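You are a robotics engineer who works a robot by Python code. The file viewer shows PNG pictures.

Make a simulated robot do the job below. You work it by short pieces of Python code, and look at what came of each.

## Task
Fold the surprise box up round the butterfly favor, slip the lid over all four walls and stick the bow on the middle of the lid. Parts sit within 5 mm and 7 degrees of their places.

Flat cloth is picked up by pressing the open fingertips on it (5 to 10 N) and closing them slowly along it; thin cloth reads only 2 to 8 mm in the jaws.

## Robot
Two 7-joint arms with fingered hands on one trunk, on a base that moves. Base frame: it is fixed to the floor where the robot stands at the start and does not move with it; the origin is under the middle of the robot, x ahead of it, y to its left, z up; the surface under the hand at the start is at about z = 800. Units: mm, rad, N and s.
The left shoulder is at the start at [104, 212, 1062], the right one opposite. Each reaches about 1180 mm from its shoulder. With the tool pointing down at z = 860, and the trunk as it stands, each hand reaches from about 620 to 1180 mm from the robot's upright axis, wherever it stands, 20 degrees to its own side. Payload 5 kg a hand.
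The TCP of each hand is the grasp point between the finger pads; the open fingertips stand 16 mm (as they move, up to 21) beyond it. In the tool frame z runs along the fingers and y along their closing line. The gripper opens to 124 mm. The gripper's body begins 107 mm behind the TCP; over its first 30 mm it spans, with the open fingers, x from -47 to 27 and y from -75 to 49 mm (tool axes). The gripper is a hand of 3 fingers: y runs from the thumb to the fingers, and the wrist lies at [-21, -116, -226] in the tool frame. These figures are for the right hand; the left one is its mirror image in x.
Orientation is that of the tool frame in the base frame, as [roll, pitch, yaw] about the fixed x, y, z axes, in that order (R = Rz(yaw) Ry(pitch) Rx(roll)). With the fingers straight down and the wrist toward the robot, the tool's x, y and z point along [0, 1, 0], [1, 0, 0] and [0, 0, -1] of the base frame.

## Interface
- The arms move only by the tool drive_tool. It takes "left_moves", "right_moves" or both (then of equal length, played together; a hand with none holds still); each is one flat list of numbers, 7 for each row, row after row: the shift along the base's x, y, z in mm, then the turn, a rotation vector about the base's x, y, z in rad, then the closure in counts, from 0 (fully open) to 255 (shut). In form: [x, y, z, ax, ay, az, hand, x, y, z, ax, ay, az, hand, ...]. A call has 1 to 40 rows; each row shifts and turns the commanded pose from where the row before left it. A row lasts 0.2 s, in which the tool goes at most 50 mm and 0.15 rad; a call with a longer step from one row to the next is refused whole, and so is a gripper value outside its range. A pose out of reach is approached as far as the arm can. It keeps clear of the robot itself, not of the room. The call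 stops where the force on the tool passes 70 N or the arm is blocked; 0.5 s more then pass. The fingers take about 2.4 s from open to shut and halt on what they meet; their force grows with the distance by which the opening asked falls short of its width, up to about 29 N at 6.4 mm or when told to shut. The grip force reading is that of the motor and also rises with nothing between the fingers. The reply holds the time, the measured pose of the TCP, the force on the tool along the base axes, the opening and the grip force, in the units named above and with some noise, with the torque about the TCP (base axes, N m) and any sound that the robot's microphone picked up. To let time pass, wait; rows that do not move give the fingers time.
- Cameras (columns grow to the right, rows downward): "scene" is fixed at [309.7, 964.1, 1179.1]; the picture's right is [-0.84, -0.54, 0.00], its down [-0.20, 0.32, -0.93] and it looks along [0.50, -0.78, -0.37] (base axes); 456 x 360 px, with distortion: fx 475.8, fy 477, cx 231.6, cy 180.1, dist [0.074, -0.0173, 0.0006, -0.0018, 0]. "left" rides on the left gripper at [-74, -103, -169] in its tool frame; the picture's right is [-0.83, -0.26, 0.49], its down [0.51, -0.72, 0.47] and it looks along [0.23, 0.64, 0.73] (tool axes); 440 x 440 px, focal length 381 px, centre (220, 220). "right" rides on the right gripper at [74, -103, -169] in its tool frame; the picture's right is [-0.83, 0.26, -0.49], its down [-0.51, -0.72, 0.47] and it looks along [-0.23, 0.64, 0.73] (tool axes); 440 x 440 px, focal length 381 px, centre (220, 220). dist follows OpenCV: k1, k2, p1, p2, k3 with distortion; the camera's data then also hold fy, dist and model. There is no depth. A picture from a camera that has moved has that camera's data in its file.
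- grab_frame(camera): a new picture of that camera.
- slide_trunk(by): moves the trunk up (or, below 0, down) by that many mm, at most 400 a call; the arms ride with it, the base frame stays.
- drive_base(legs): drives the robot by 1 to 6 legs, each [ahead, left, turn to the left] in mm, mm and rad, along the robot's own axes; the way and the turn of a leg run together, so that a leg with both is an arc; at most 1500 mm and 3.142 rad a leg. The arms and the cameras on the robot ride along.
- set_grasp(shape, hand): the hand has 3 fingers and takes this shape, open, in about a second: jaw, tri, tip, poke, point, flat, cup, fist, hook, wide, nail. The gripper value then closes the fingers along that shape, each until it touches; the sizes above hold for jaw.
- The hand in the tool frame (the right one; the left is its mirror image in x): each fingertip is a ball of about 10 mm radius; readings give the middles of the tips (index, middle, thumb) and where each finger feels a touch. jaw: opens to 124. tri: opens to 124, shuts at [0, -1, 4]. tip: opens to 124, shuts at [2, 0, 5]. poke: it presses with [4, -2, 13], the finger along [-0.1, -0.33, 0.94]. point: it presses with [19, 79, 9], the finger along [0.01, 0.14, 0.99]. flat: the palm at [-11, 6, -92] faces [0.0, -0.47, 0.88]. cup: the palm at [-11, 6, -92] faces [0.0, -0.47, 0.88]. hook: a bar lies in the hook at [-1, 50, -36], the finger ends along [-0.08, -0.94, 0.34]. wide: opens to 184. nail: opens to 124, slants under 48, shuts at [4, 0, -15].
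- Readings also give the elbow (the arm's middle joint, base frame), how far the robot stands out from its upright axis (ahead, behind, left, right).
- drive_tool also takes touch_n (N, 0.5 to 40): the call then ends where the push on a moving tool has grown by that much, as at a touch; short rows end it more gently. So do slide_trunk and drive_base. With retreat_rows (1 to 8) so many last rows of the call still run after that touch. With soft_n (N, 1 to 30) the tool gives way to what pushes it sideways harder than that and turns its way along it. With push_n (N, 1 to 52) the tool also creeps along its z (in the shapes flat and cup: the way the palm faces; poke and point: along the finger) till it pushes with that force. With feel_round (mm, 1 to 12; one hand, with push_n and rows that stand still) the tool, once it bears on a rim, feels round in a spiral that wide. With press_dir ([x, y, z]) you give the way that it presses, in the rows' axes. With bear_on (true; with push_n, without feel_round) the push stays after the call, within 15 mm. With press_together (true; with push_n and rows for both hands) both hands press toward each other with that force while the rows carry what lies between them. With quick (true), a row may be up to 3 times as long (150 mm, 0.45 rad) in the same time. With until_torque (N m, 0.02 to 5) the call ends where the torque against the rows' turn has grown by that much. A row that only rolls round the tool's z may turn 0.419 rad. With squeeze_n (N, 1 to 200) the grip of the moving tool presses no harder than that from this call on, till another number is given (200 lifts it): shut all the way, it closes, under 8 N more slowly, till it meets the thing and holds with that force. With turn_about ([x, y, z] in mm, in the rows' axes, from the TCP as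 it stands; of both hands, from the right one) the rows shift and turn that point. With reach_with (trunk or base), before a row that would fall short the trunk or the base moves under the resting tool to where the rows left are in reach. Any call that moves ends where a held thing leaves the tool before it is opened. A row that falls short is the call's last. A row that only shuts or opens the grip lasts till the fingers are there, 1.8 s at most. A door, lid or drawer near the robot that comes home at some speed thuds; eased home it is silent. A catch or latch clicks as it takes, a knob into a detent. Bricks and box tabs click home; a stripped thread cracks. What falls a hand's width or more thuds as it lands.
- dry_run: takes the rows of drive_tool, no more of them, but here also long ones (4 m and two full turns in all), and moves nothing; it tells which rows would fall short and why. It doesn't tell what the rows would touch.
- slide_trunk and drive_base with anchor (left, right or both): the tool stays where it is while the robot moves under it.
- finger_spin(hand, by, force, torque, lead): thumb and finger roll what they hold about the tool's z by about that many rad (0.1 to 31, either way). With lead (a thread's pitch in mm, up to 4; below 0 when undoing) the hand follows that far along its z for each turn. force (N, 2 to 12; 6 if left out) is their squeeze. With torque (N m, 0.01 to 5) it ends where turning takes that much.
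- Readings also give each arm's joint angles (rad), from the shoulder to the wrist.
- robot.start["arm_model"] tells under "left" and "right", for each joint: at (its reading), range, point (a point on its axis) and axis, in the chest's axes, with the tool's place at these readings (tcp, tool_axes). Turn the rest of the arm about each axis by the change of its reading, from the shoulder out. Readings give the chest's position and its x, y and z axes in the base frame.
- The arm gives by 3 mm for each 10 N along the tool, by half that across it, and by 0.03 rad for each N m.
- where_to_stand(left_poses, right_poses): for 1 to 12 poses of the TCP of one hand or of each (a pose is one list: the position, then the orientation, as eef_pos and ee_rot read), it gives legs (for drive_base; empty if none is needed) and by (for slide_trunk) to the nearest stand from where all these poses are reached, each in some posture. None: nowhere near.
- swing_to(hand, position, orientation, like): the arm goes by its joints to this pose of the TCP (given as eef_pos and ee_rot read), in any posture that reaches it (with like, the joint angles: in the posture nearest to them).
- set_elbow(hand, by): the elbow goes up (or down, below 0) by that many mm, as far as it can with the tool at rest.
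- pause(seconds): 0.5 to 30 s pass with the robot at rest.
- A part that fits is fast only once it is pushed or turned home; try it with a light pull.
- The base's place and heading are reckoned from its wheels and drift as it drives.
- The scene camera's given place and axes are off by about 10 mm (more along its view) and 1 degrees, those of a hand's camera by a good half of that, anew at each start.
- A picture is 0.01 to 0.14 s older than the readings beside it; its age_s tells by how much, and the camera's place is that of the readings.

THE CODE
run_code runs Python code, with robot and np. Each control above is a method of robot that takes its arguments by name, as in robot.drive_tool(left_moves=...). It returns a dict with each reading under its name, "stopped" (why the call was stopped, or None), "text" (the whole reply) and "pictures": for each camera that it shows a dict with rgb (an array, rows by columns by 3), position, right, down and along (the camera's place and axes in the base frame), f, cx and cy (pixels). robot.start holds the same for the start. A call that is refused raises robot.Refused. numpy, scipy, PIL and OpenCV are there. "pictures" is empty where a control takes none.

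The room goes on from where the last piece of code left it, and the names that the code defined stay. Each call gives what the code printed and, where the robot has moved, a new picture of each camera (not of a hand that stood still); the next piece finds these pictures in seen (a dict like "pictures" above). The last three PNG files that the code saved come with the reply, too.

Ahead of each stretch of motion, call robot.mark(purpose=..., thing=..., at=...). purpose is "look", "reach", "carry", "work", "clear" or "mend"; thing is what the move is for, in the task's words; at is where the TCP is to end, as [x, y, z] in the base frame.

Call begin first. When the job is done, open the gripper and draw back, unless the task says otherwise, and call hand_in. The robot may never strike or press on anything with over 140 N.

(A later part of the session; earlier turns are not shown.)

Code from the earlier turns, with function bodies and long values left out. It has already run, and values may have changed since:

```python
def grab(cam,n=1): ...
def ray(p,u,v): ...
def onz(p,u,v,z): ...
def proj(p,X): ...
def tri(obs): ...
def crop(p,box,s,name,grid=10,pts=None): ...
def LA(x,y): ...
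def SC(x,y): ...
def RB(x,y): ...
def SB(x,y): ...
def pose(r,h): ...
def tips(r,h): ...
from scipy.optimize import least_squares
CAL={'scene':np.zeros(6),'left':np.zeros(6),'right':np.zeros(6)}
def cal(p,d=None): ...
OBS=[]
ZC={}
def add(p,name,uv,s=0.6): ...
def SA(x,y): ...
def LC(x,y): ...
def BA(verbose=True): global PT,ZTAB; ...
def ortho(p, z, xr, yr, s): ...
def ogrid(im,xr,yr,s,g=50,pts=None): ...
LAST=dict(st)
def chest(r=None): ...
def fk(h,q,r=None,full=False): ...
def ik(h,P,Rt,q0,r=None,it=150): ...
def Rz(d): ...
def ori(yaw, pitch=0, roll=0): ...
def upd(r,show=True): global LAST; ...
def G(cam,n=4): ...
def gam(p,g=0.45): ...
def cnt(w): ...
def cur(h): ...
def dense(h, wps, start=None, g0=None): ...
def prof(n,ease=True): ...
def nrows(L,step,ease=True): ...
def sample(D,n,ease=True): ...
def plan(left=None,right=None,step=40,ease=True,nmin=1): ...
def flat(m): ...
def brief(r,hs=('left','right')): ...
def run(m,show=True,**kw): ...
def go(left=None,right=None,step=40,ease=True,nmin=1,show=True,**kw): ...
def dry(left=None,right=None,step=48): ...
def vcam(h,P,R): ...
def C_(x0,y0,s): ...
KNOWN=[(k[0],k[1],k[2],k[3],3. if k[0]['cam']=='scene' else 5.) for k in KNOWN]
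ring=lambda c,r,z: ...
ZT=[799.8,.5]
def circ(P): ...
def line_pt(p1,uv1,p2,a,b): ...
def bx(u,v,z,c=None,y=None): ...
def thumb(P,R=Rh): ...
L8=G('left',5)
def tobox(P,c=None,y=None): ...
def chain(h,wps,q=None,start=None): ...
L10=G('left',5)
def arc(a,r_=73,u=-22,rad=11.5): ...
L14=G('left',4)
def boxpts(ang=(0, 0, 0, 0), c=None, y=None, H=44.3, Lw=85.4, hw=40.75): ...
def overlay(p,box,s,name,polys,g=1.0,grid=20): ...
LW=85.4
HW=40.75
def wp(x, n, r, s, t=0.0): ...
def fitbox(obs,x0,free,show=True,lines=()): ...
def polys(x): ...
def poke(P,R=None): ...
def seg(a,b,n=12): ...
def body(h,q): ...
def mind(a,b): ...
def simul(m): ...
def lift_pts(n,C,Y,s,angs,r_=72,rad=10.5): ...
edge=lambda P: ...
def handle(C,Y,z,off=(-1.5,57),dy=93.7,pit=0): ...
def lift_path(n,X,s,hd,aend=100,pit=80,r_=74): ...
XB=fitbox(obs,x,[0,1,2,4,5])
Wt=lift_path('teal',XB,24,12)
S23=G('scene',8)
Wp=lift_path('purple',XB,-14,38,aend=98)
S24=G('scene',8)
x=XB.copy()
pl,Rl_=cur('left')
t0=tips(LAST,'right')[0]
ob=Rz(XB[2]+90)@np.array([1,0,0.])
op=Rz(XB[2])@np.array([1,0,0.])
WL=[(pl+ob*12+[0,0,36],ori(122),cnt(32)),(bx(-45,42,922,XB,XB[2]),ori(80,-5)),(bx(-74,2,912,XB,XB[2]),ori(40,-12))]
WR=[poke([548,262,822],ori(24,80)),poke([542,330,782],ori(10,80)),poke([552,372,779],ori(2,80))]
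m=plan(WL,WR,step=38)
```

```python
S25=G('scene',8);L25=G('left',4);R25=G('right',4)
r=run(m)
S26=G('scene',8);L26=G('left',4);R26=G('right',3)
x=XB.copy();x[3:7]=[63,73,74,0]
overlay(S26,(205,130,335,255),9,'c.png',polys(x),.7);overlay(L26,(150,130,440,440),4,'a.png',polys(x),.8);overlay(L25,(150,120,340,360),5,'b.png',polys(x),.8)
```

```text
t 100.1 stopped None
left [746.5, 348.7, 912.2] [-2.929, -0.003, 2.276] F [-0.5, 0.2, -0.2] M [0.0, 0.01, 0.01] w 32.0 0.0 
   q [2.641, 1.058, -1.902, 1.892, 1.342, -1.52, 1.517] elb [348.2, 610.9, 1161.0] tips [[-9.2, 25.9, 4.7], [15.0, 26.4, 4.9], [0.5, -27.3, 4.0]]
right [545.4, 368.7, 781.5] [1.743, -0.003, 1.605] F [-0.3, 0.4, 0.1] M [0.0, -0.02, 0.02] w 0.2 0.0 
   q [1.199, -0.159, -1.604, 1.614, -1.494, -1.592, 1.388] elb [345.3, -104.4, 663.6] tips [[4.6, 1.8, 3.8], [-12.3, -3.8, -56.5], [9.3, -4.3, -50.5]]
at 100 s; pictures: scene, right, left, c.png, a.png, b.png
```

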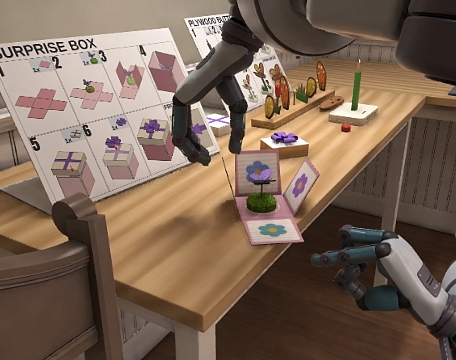

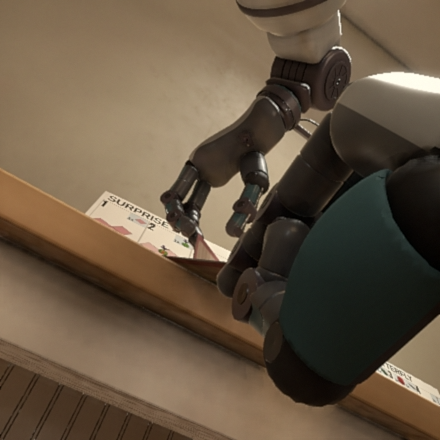

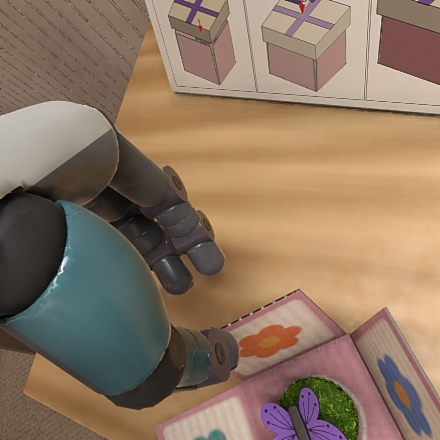

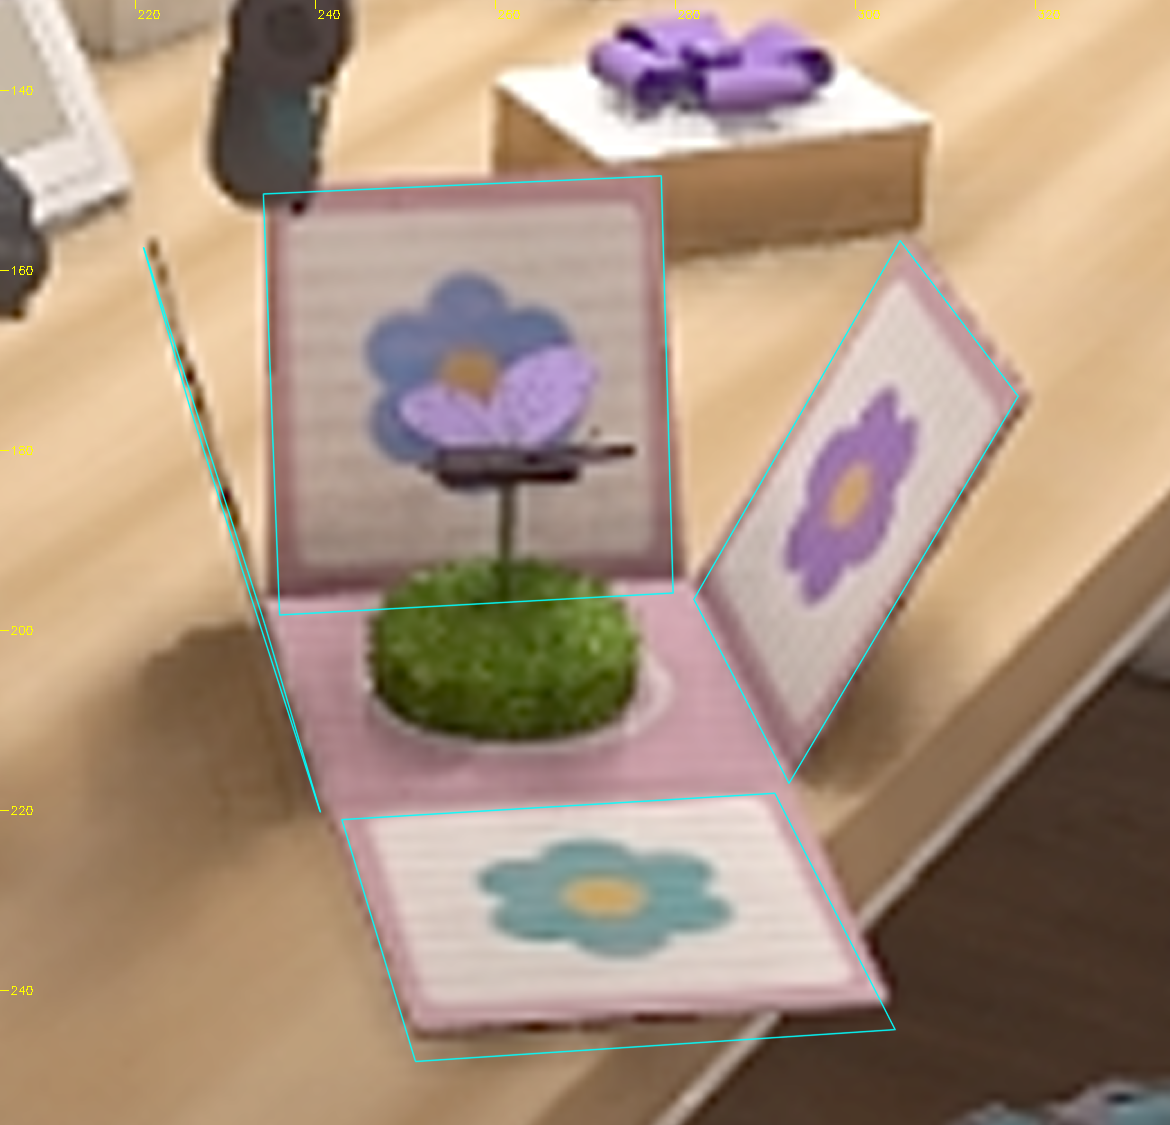

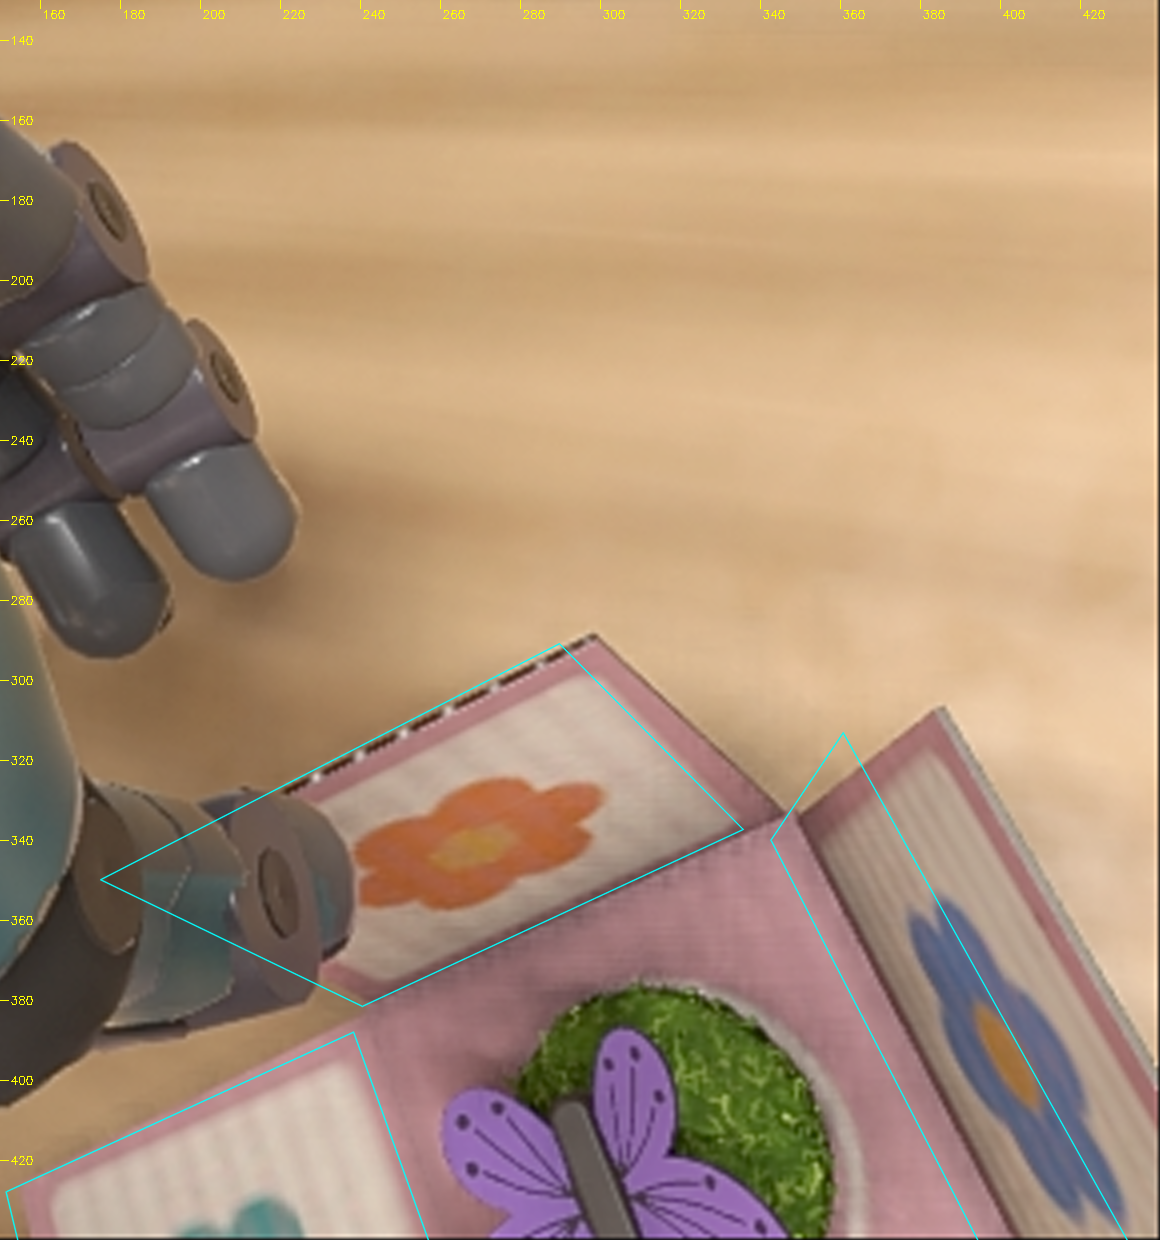

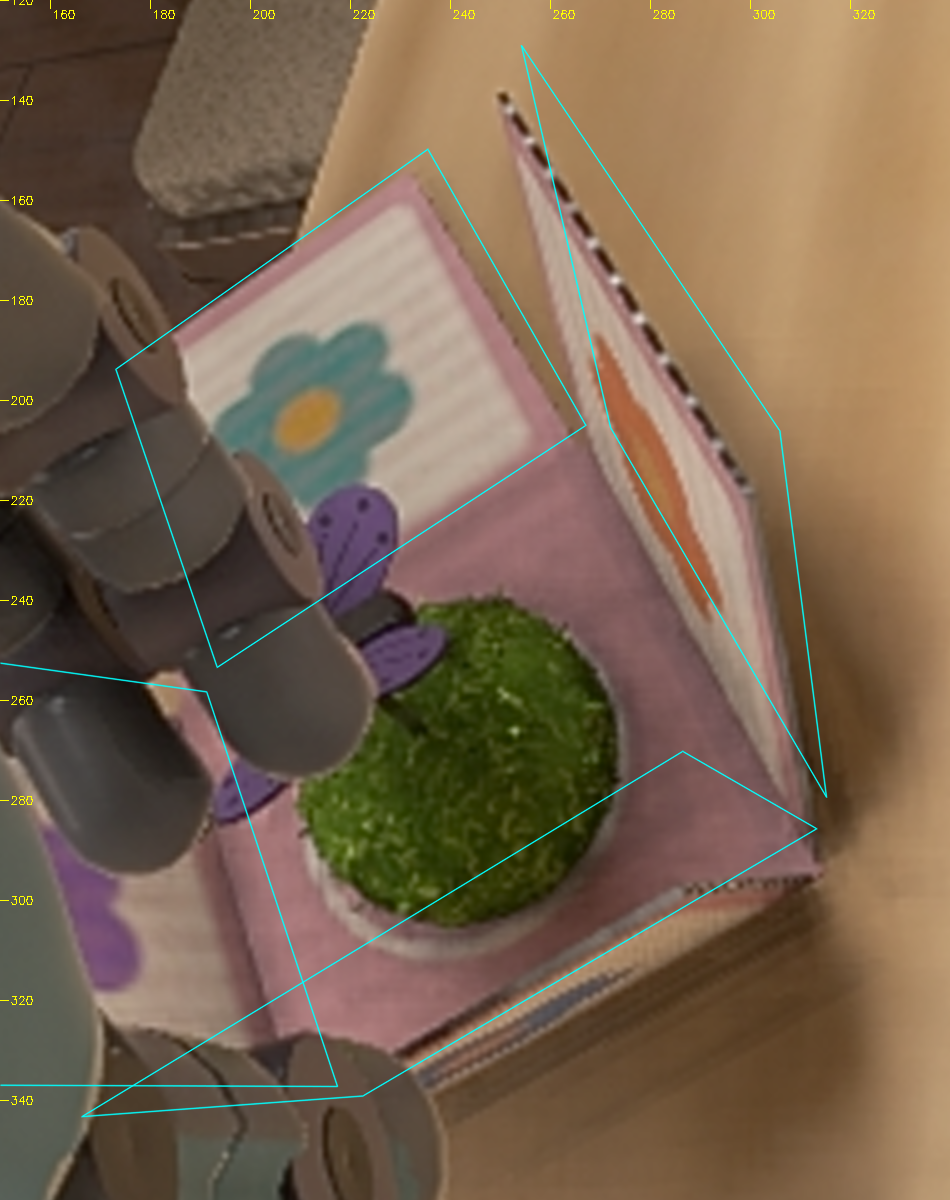

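```python
allp=list(PT.values())
crop(L26,(140,0,440,130),4.6,'a.png',20,pts=proj(cal(L26),allp))
crop(L25,(220,10,300,90),8,'b.png',20,pts=proj(cal(L25),allp))
crop(L14,(130,10,400,330),4,'c.png',20,pts=proj(cal(L14),allp))
for n in PT:
    if n.startswith('sh') or n[0]=='t': print(n,proj(cal(L26),PT[n])[0].round(),proj(cal(L14),PT[n])[0].round(),proj(cal(L25),PT[n])[0].round())
```

```text
sh_a1 [ 916. -113.] [406. 105.] [4696. 5437.]
sh_a2 [745. 106.] [459. 147.] [ 815. 1016.]
sh_a3 [537.  95.] [406. 182.] [781. 598.]
sh_b1 [259.  91.] [274. 284.] [718. 117.]
sh_b2 [368.  99.] [344. 236.] [727. 298.]
sh_c1 [ 115. -153.] [128. 211.] [ 2291. -1228.]
sh_c2 [ 216. -166.] [191. 181.] [ 2920. -1050.]
sh_p5 [222.  84.] [241. 301.] [726.  52.]
sh_p5l [188.  69.] [204. 314.] [757. -20.]
sh_p6 [319.  90.] [313. 252.] [735. 213.]
sh_p6l [272.  72.] [275. 264.] [768. 119.]
sh_p7 [381.  62.] [332. 214.] [830. 304.]
sh_x1 [236. -80.] [213. 203.] [1486. -272.]
sh_x2 [ 380. -109.] [276. 163.] [2051.  122.]
sheetL [176.  90.] [196. 347.] [704. -10.]
sheetR [752. 138.] [478. 154.] [735. 979.]
tcorner [ 23. 393.] [ 279. 1229.] [252.  46.]
teal [209. 271.] [376. 319.] [373. 148.]
teal2 [255. 315.] [459. 278.] [330. 204.]
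teal_far [252. 220.] [360. 290.] [444. 175.]
tfar [183. -72.] [126. 343.] [1888. -424.]
at 100 s; pictures: a.png, b.png, c.png
```

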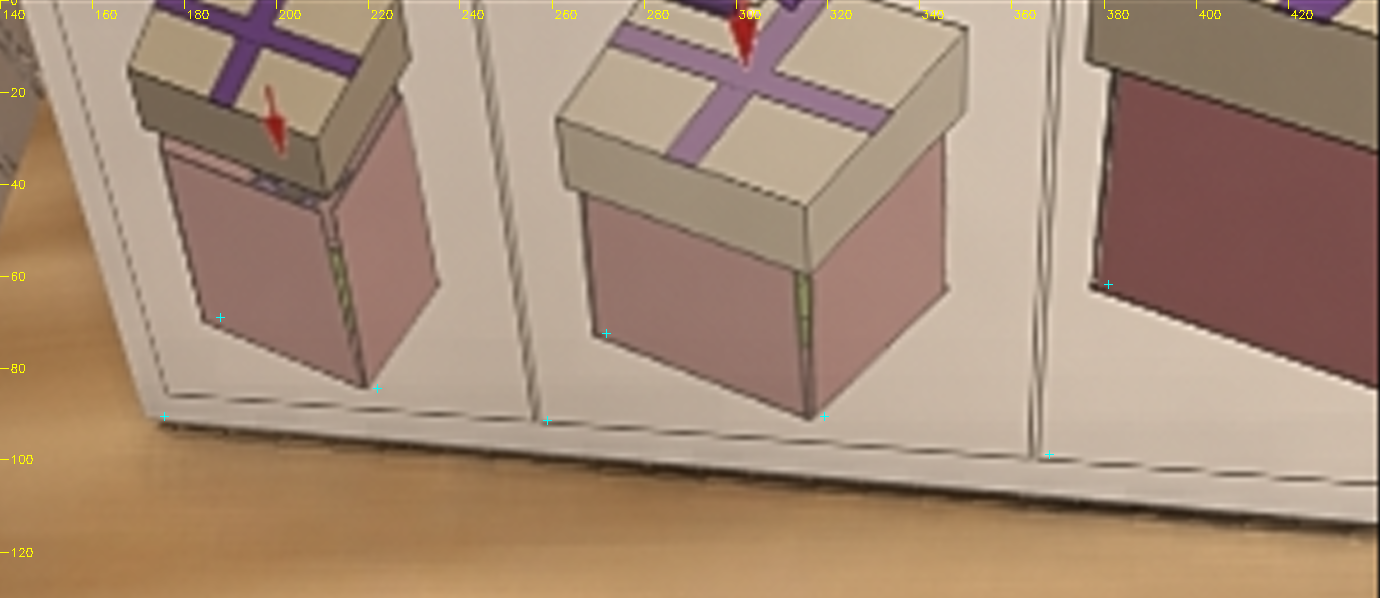

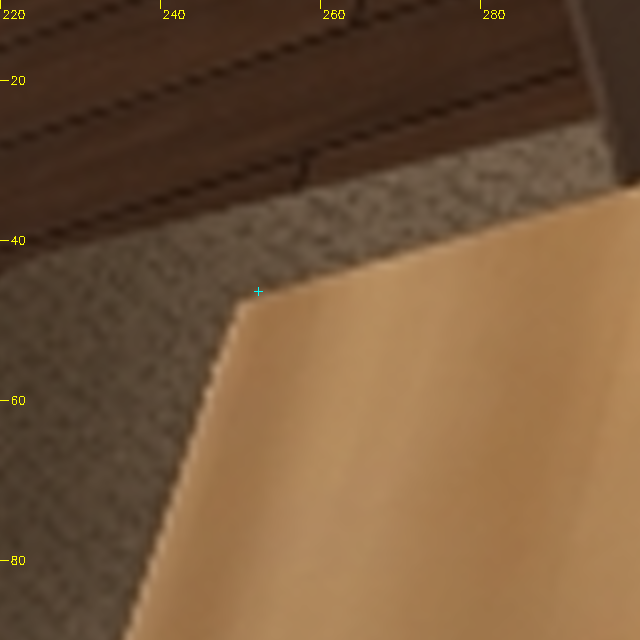

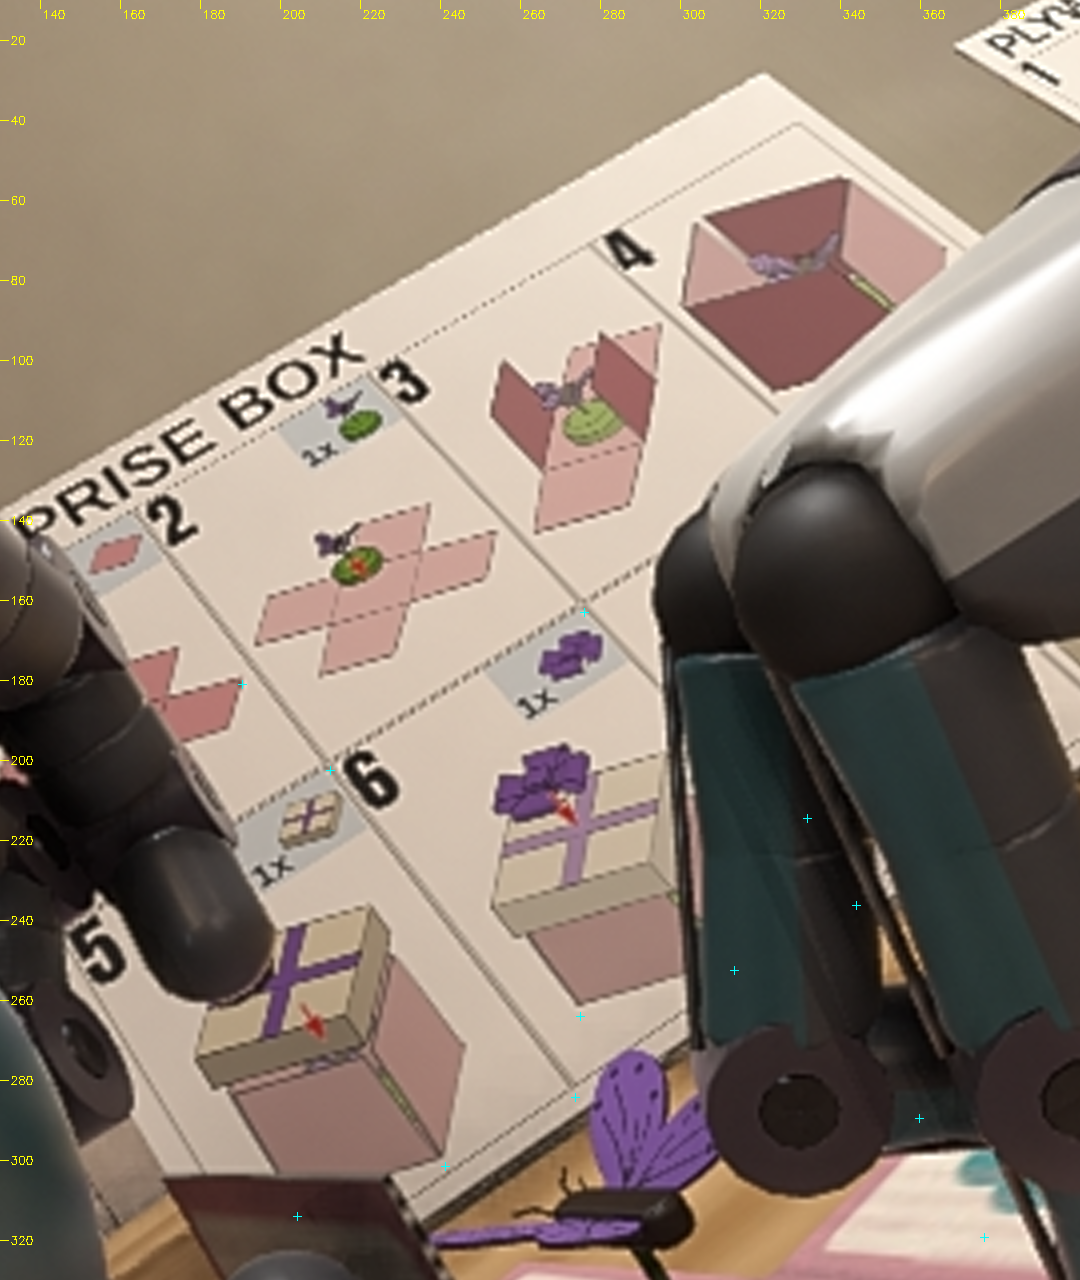

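```python
A=C_(140,0,4.6);Cc=C_(130,10,4)
for n,q in dict(sh_p5l=(202,322),sh_p5=(366,387),sh_b1=(537,421),sh_p6l=(594,336),sh_p6=(809,419),sh_b2=(1035,459),sh_p7=(1091,288)).items(): add(L26,n,A(*q),.6)
add(L25,'tcorner',(220+242/8,10+299/8),.8);add(L8,'tcorner',(140+383/4,180+572/4),1.);add(L8,'blue_near',(140+250/4,180+459/4),.7);add(L8,'blue1',(140+192/4,180+398/4),.7);add(L8,'purple2',(140+450/4,180+163/4),.8)
for n,q in dict(sh_x1=(329,759),sh_x2=(582,604),sh_c2=(242,679),sh_b1=(572,1084),sh_p6l=(580,1005),sh_p5=(441,1155)).items(): add(L14,n,Cc(*q),.6)
A=C_(200,120,4)
for n,q in dict(sh_p5l=(456,368),sh_p6l=(785,176),sh_p5=(613,329)).items(): add(L10,n,A(*q),.6)
a26=C_(150,130,4);a25=C_(150,120,5);s26=C_(205,130,9)
add(L26,'m_or_b',a26(594,635),.6);add(L25,'m_or_b',a25(751,493),.6);add(S26,'m_or_b',s26(152,239),.6)
add(L26,'m_bl_o',a26(941,708),.6);add(L25,'m_bl_o',a25(682,886),.8);add(S26,'m_bl_o',s26(267,192),1.)
add(L26,'m_blue',a26(1006,1055),.6);add(S26,'m_blue',s26(468,372),.5)
add(L26,'m_s1',a26(462,1122),.5);add(L25,'m_s1',a25(362,503),.5)
add(L26,'m_s2',a26(498,1108),.5);add(L25,'m_s2',a25(383,538),.5)
add(L25,'m_teal',a25(307,420),.5);add(S26,'m_teal',s26(603,896),.5)
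add(L25,'m_t_o',a25(413,171),.7);add(S26,'m_t_o',s26(414,1030),.7)
add(L26,'m_c',a26(788,811),.9);add(L25,'m_c',a25(821,873),.9);ZC['m_c']=1.2
import inspect
_ls=least_squares
def BA(verbose=True,jit=(.7,.0025)):
    global PT,ZTAB
    names=sorted({o[1] for o in OBS});idx={n:i for i,n in enumerate(names)}
    X0=[]
    for n in names:
        ob=[(cal(o[0]),o[2],o[3]) for o in OBS if o[1]==n]
        X0.append(tri(ob)[0] if len(ob)>1 else onz(*ob[0],ZT[0]))
    pics=[]
    for o in OBS+KNOWN:
        if not any(o[0] is q for q in pics): pics.append(o[0])
    pid=lambda p:[i for i,q in enumerate(pics) if q is p][0]
    oi=np.array([pid(o[0]) for o in OBS+KNOWN]);npic=len(pics);off=19+6*npic
    ii=np.array([idx[o[1]] for o in OBS]);KX=np.array([o[1] for o in KNOWN]);UV=np.array([o[2:4] for o in OBS+KNOWN]);SG=np.array([o[4] for o in OBS+KNOWN])
    x0=np.concatenate([CAL['scene'],CAL['left'],CAL['right'],[ZT[0]],np.zeros(6*npic),np.ravel(X0)])
    def res(x):
        C={'scene':x[:6],'left':x[6:12],'right':x[12:18]};X=x[off:].reshape(-1,3);J=x[19:off].reshape(-1,6)
        XX=np.r_[X[ii],KX];e=np.zeros_like(UV)
        for i,p in enumerate(pics): e[oi==i]=proj(cal(p,C[p['cam']]+J[i]),XX[oi==i])-UV[oi==i]
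        r=list((e/SG[:,None]).ravel())
        for n,h in ZC.items():
            if n in idx: r.append((X[idx[n],2]-x[18]-h)/0.7)
        r+=list(x[:6]/[10,10,15,.017,.017,.017])+list(x[6:12]/[6,6,8,.01,.01,.01])+list(x[12:18]/[6,6,8,.01,.01,.01]);r.append((x[18]-ZT[0])/ZT[1])
        for i,p in enumerate(pics): r+=list(J[i]/([.01]*3+[1e-5]*3 if p['cam']=='scene' else [jit[0]]*3+[jit[1]]*3))
        return np.array(r)
    s=least_squares(res,x0,x_scale='jac',loss='soft_l1',f_scale=2,max_nfev=15)
    x=s.x;CAL['scene']=x[:6];CAL['left']=x[6:12];CAL['right']=x[12:18];ZTAB=x[18]
    PT={n:x[off:].reshape(-1,3)[i] for n,i in idx.items()}
    if verbose:
        for k in CAL: print(k,CAL[k][:3],np.degrees(CAL[k][3:]))
        print('table',round(ZTAB,1),'rms',np.sqrt(np.mean(s.fun**2)))
        for i,p in enumerate(pics):
            if p['cam']!='scene': J=x[19+6*i:25+6*i];print(p['cam'],J[:3],np.degrees(J[3:]))
        for j,o in enumerate(OBS+KNOWN):
            if np.hypot(*s.fun[2*j:2*j+2])>2.5: print('big',o[0]['cam'],o[1],s.fun[2*j:2*j+2]*o[4])
BA()
for n in PT:
    if n[:3] in('lid','bow','blk') or n[:2]=='m_': print(n,PT[n])
obs=[(L26,a26(594,635),'orange',LW,-HW),(L25,a25(751,493),'orange',LW,-HW),(S26,s26(152,239),'orange',LW,-HW),(L25,a25(500,92),'orange',LW,HW),(L26,a26(941,708),'blue',LW,HW),(L25,a25(682,886),'blue',LW,HW),(L26,a26(1006,1055),'blue',43,0,.7),(S26,s26(468,372),'blue',43,0,.7),(L26,a26(472,846),'orange',43,0,.7),
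(L25,a25(307,420),'teal',43,0,.7),(S26,s26(603,896),'teal',43,0,.7),(L25,a25(413,171),'teal',LW,-HW,.7),(S26,s26(414,1030),'teal',LW,-HW,.7),(S26,s26(889,1000),'teal',LW,HW,.7),(S26,s26(850,496),'purple',43,0,.7),(S26,s26(1030,398),'purple',LW,-HW),(S26,s26(905,232),'purple',LW,HW)]
XB=fitbox(obs,[689,296,220,62,65,74,2],[0,1,2,3,4,5,6])
```

```text
scene [-7.23 -0.67 13.01] [-1.19 -0.61 -0.14]
left [ 7.32 -0.91  1.76] [-0.11 -0.69 -0.48]
right [-7.64  7.03  2.97] [-0.41  0.06  0.43]
table 799.9 rms 0.3225859510966186
left [-0.43 -0.19  0.36] [ 0.06 -0.13  0.06]
right [0.18 0.03 0.07] [-0.04  0.1   0.01]
right [-0.41  0.13 -0.12] [-0.   -0.1   0.02]
right [ 0.13 -0.08  0.07] [ 0.02  0.01 -0.  ]
left [ 0.16 -0.04 -0.2 ] [ 0.04  0.03 -0.05]
left [ 0.38  0.3  -0.16] [-0.03  0.1  -0.03]
left [ 0.28 -0.16  0.07] [ 0.01 -0.01 -0.07]
left [-0.36 -0.38  0.03] [ 0.04 -0.04  0.02]
left [-0.04  0.33 -0.1 ] [-0.1  -0.01  0.02]
left [0.08 0.12 0.02] [-0.04  0.02  0.01]
blk_far [842.89  38.62 827.54]
blk_left [787.32  79.85 828.5 ]
blk_left_b [787.33  79.68 800.15]
bow [787.64  24.27 842.07]
lid_c [1024.05  -44.88  825.15]
lid_farleft [1079.84   -2.14  823.72]
lid_farright [1068.5   -98.57  824.19]
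lid_nearleft [982.39   8.62 824.14]
lid_nearleft_b [983.46   8.43 799.95]
lid_nearright [973.56 -88.57 823.69]
lid_nearright_b [972.38 -87.99 799.95]
m_bl_o [769.44 260.78 879.54]
m_blue [728.29 247.49 842.76]
m_c [752.96 287.86 800.99]
m_or_b [767.78 305.91 882.56]
m_s1 [695.11 316.14 856.24]
m_s2 [698.19 312.29 852.83]
m_t_o [638.43 419.81 802.52]
m_teal [633.74 361.22 802.19]
fit [689.64 294.11 219.74  61.16  67.92  74.02   0.78   0.     0.     0.  ] res [ 1.   0.7  0.6 -1.  -0.3 -0.3  0.3 -1.3  0.3 -0.2  1.3 -1.3  0.5  0.9
  0.3  1.1  1.3  1.4  0.5 -0.1  0.1  0.1 -0.3 -0.2 -0.   0.1  0.   0.2
 -0.2 -0.4 -0.3 -0.7  0.7  0.6]
at 100 s; pictures: none, as the robot has not moved
```

```python
Ro=ori(XB[2]-180,-12)
Pw=wp(XB,'orange',74,-2)-Ro@np.array([0,-.5,4.5])
r=go(left=[(Pw-Ro@[0,0,20],Ro,cnt(30)),(Pw,Ro,cnt(22))],step=10)
print(Pw)
r=run({'left_moves':[[0,0,0,0,0,0,cnt(12)],[0,0,0,0,0,0,cnt(6)]]+[[0,0,0,0,0,0,255]]*4},squeeze_n=6)
p,R=cur('left')
robot.mark(purpose='carry',thing='surprise box',at=[float(v) for v in p+[-9,0,0]])
r=go(left=[(p+[-9,0,0],R)],step=4)
S27=G('scene',8);L27=G('left',4)
x=XB.copy();x[0]-=9;x[5]=76
overlay(S27,(205,130,335,255),9,'c.png',polys(x),.7);overlay(L27,(150,200,440,440),4,'a.png',polys(x),.8)
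```

```text
t 102.0 stopped None
left [743.6, 333.7, 877.2] [-2.927, 0.006, 2.257] F [-0.6, -0.3, 0.6] M [0.01, -0.01, 0.02] w 23.0 0.1 
   q [2.585, 1.058, -1.904, 1.923, 1.299, -1.478, 1.555] elb [356.6, 610.8, 1148.2] tips [[-8.9, 19.3, 5.0], [14.7, 20.3, 5.4], [0.7, -21.1, 3.4]]
[741.74 334.83 876.14]
t 104.4 stopped None
left [743.5, 333.7, 877.2] [-2.927, 0.006, 2.257] F [-0.02, 0.01, 0.36] M [0.0, 0.02, 0.02] w 0.2 6.1 
   q [2.585, 1.058, -1.904, 1.923, 1.299, -1.478, 1.555] elb [356.6, 610.8, 1148.2] tips [[-9.1, 8.6, 5.1], [15.7, 8.7, 4.5], [-0.7, -9.6, 3.5]]
  >> left_touch: [[-8.9, 0.4, 4.8], [16.4, 0.8, 4.7], [0.4, -1.1, 4.0]]
t 105.5 stopped None
left [734.0, 333.1, 877.0] [-2.93, 0.004, 2.257] F [-0.3, 0.2, 0.3] M [0.0, -0.02, -0.01] w 0.2 5.8 
   q [2.585, 1.07, -1.901, 1.948, 1.295, -1.487, 1.567] elb [350.7, 613.7, 1146.9] tips [[-9.1, 8.6, 5.1], [16.5, 8.1, 4.0], [-0.7, -9.6, 3.5]]
  >> left_touch: [[-8.6, -0.2, 5.7], [16.1, -0.2, 3.8], [-0.7, -0.7, 4.2]]
at 106 s; pictures: scene, left, c.png, a.png
```

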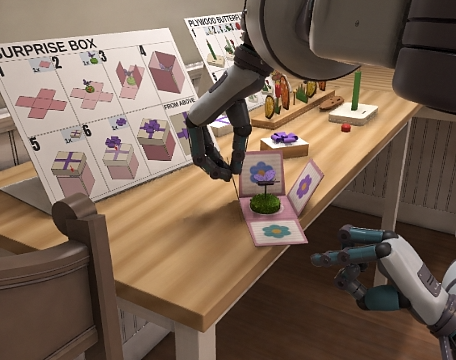

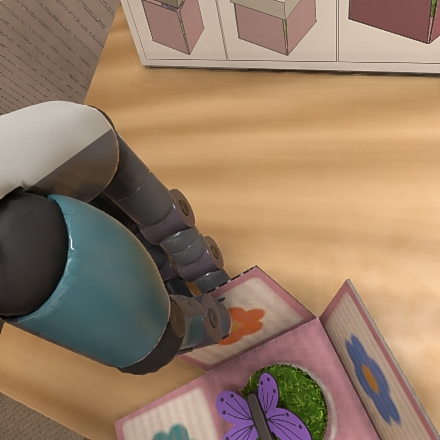

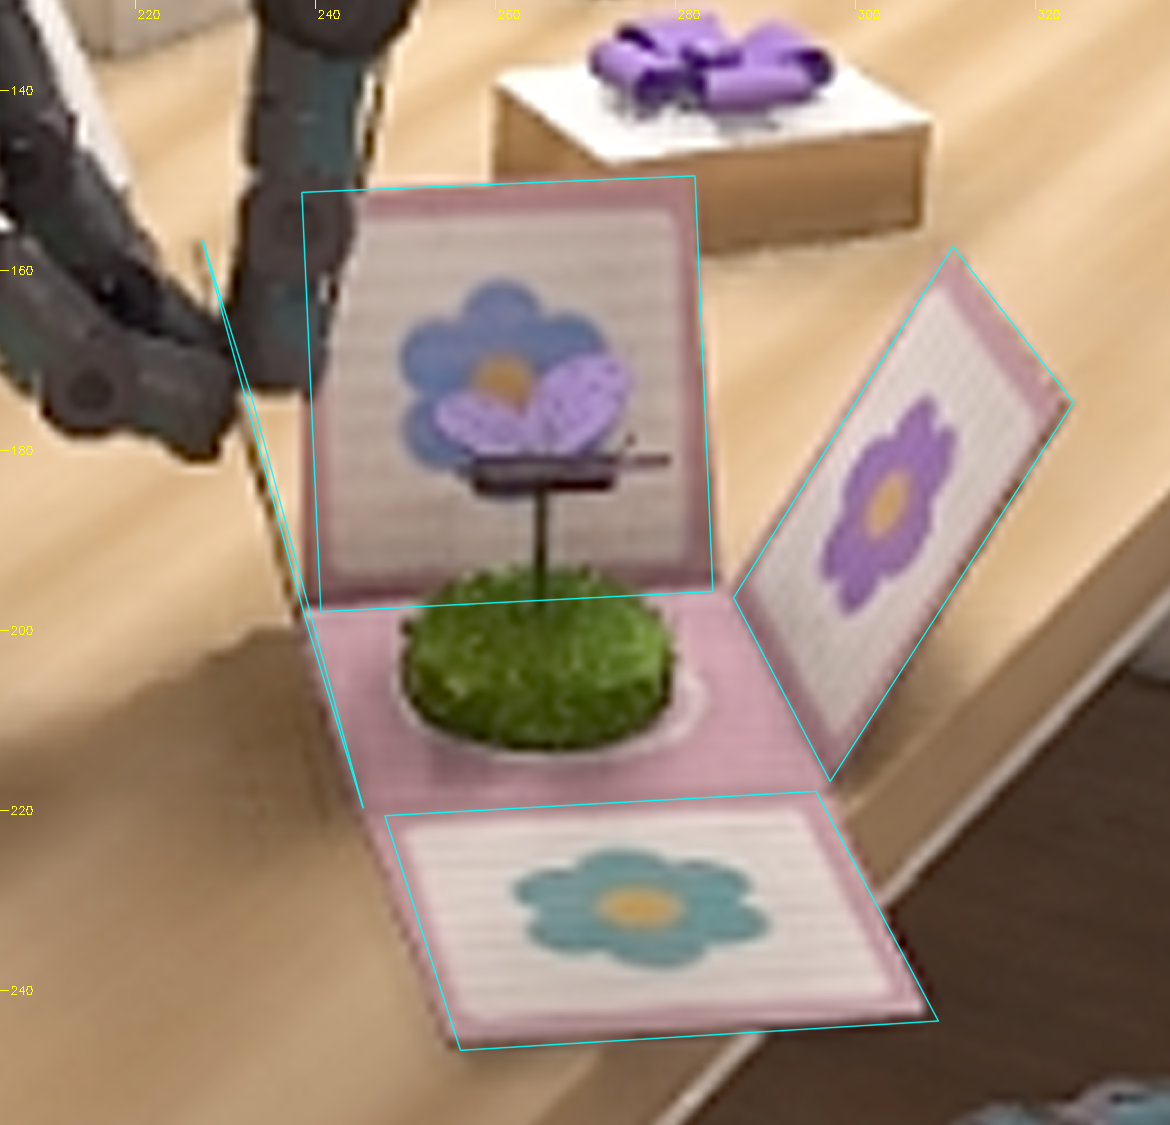

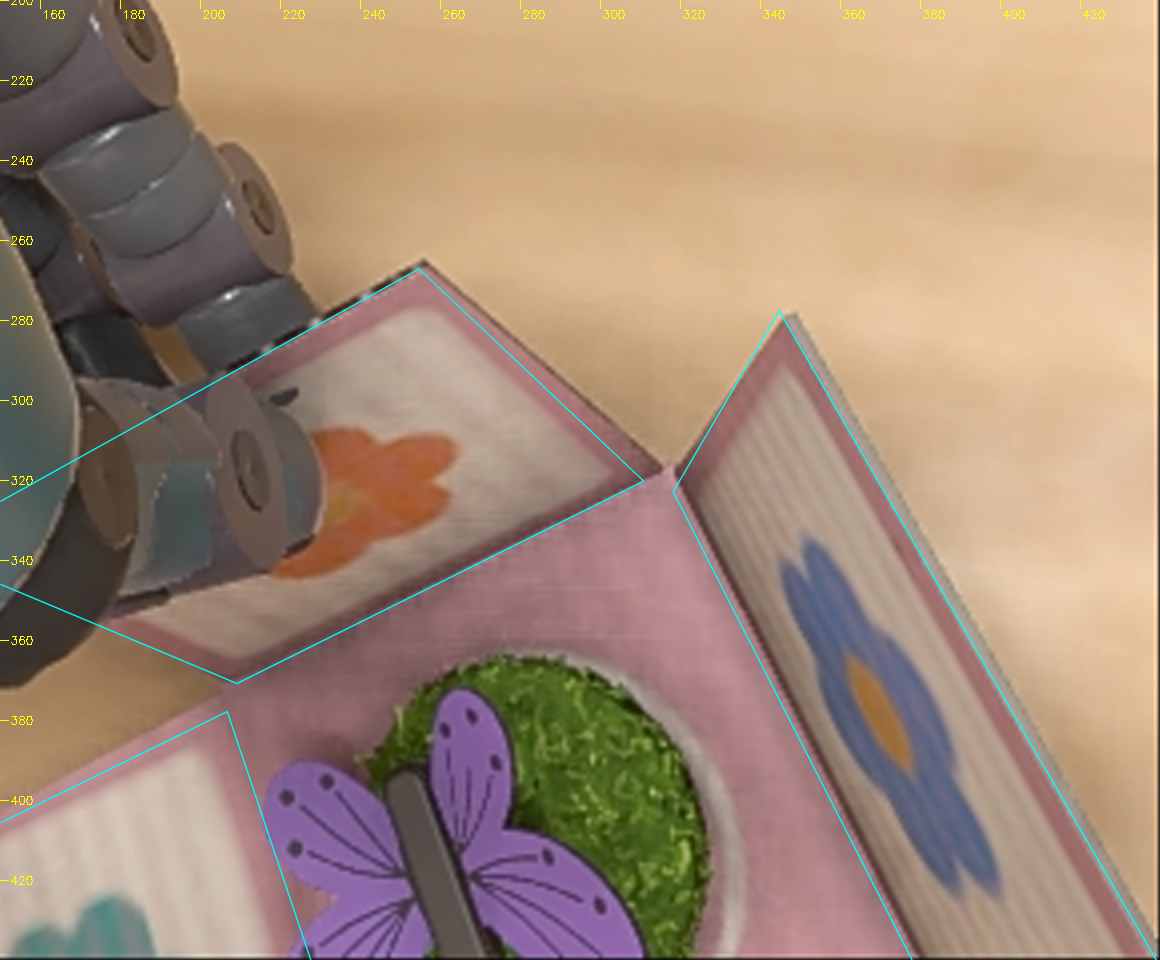

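```python
XB[:3]=[681.5,294.6,219.5]
Rt=ori(2,80)
def tp(a,s,r_=74):
    x=XB.copy();x[6]=a;return wp(x,'teal',r_,s,-10.5)
print(edge(tp(0,22)))
W=[poke(tp(0,22)+[-7,3,-10],Rt),poke(tp(0,22)+[0,0,-4],Rt)]+[poke(tp(a,s),Rt) for a,s in((8,22),(20,22),(35,21),(50,17),(65,12),(80,8),(101,5))]
robot.mark(purpose='work',thing='surprise box wall',at=[float(v) for v in W[-1][0]])
r=go(right=W[:6],step=11)
S28=G('scene',6);L28=G('left',3)
x=XB.copy();x[6]=50
overlay(S28,(205,130,335,255),9,'c.png',polys(x),.7)
```

```text
23.47233446138307
t 108.6 stopped None
right [598.9, 355.8, 848.4] [1.745, 0.0, 1.604] F [-0.2, 0.1, 0.6] M [0.0, 0.08, 0.02] w 0.2 0.0 
   q [1.286, -0.145, -1.504, 1.698, -1.396, -1.522, 1.306] elb [383.9, -103.6, 687.8] tips [[5.5, -0.6, 3.6], [-12.3, -3.8, -56.5], [7.8, -4.5, -50.3]]
  >> left_touch: [[-9.1, -0.3, 5.3], [15.3, -0.9, 4.1], [0.7, -0.5, 4.0]]
  >> right_touch: [[-1.6, 9.4, 3.7], -, -]
at 109 s; pictures: scene, right, c.png
```

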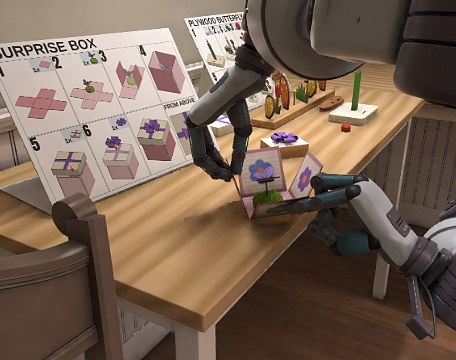

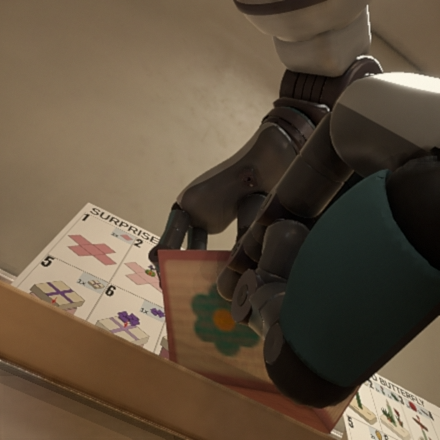

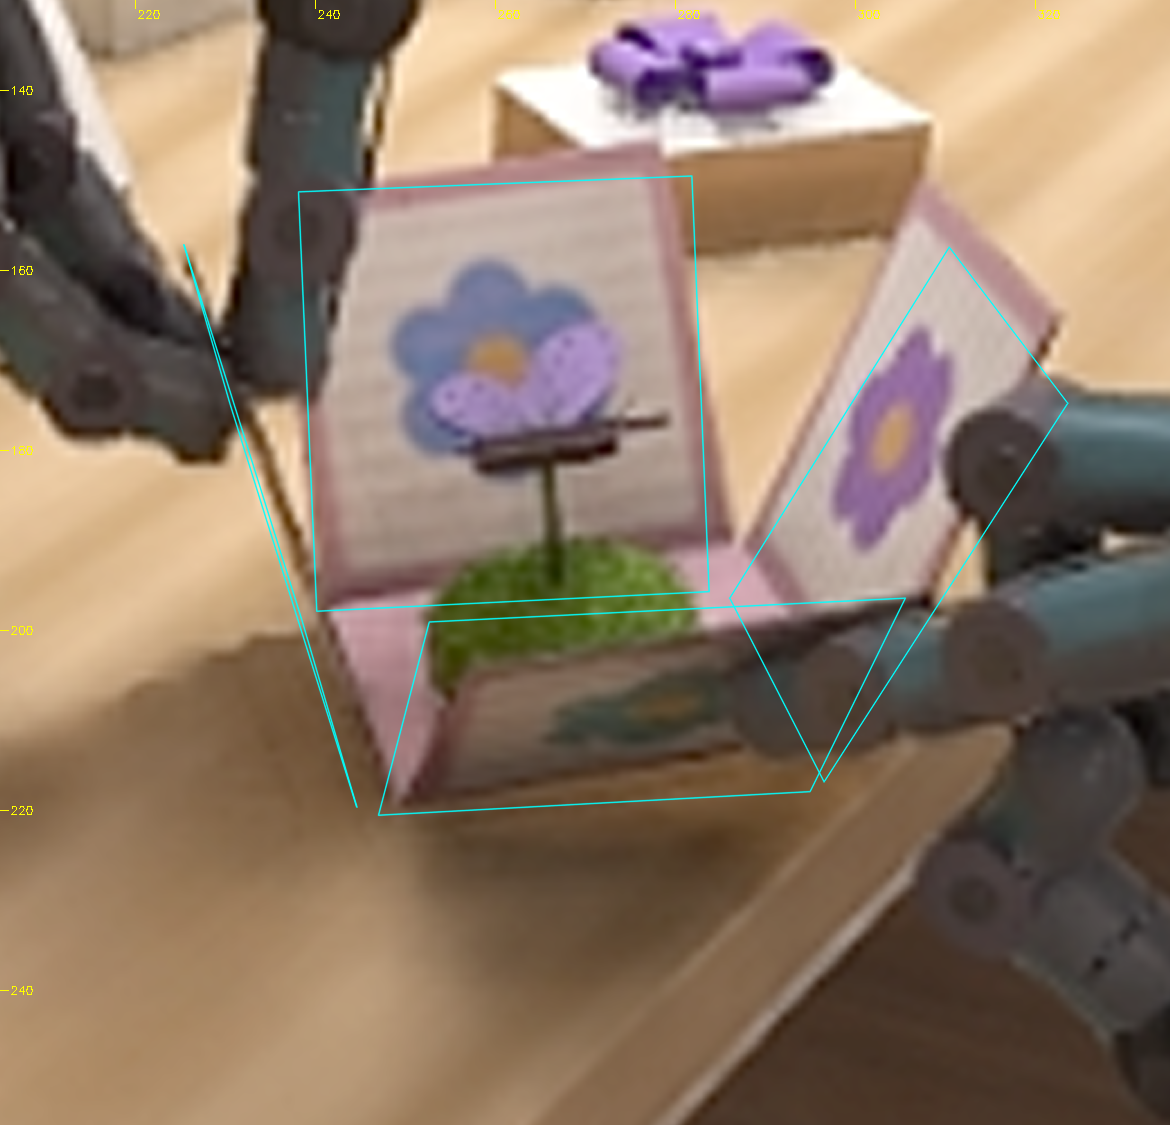

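```python
W=[poke(tp(a,s),Rt) for a,s in((60,9),(72,3),(86,0),(101,0))]
r=go(right=W,step=10)
r=upd(robot.pause(seconds=5),False)
S29=G('scene',6);L29=G('left',3);R29=G('right',3)
x=XB.copy();x[6]=101
overlay(S29,(205,130,335,255),9,'c.png',polys(x),.7);overlay(L29,(100,200,440,440),4,'a.png',polys(x),.8)
```

```text
t 111.3 stopped None
right [647.6, 322.4, 876.8] [1.745, -0.001, 1.606] F [-0.7, 0.3, 0.2] M [0.01, 0.02, 0.03] w 0.2 0.1 
   q [1.447, -0.066, -1.522, 1.754, -1.237, -1.576, 1.335] elb [445.7, -144.7, 734.0] tips [[4.8, 2.4, 3.8], [-12.3, -3.8, -56.5], [9.2, -4.5, -50.5]]
  >> left_touch: [[-7.8, 0.6, 4.6], [16.4, -0.7, 4.7], [0.5, -1.9, 3.1]]
at 116 s; pictures: scene, right, c.png, a.png
```

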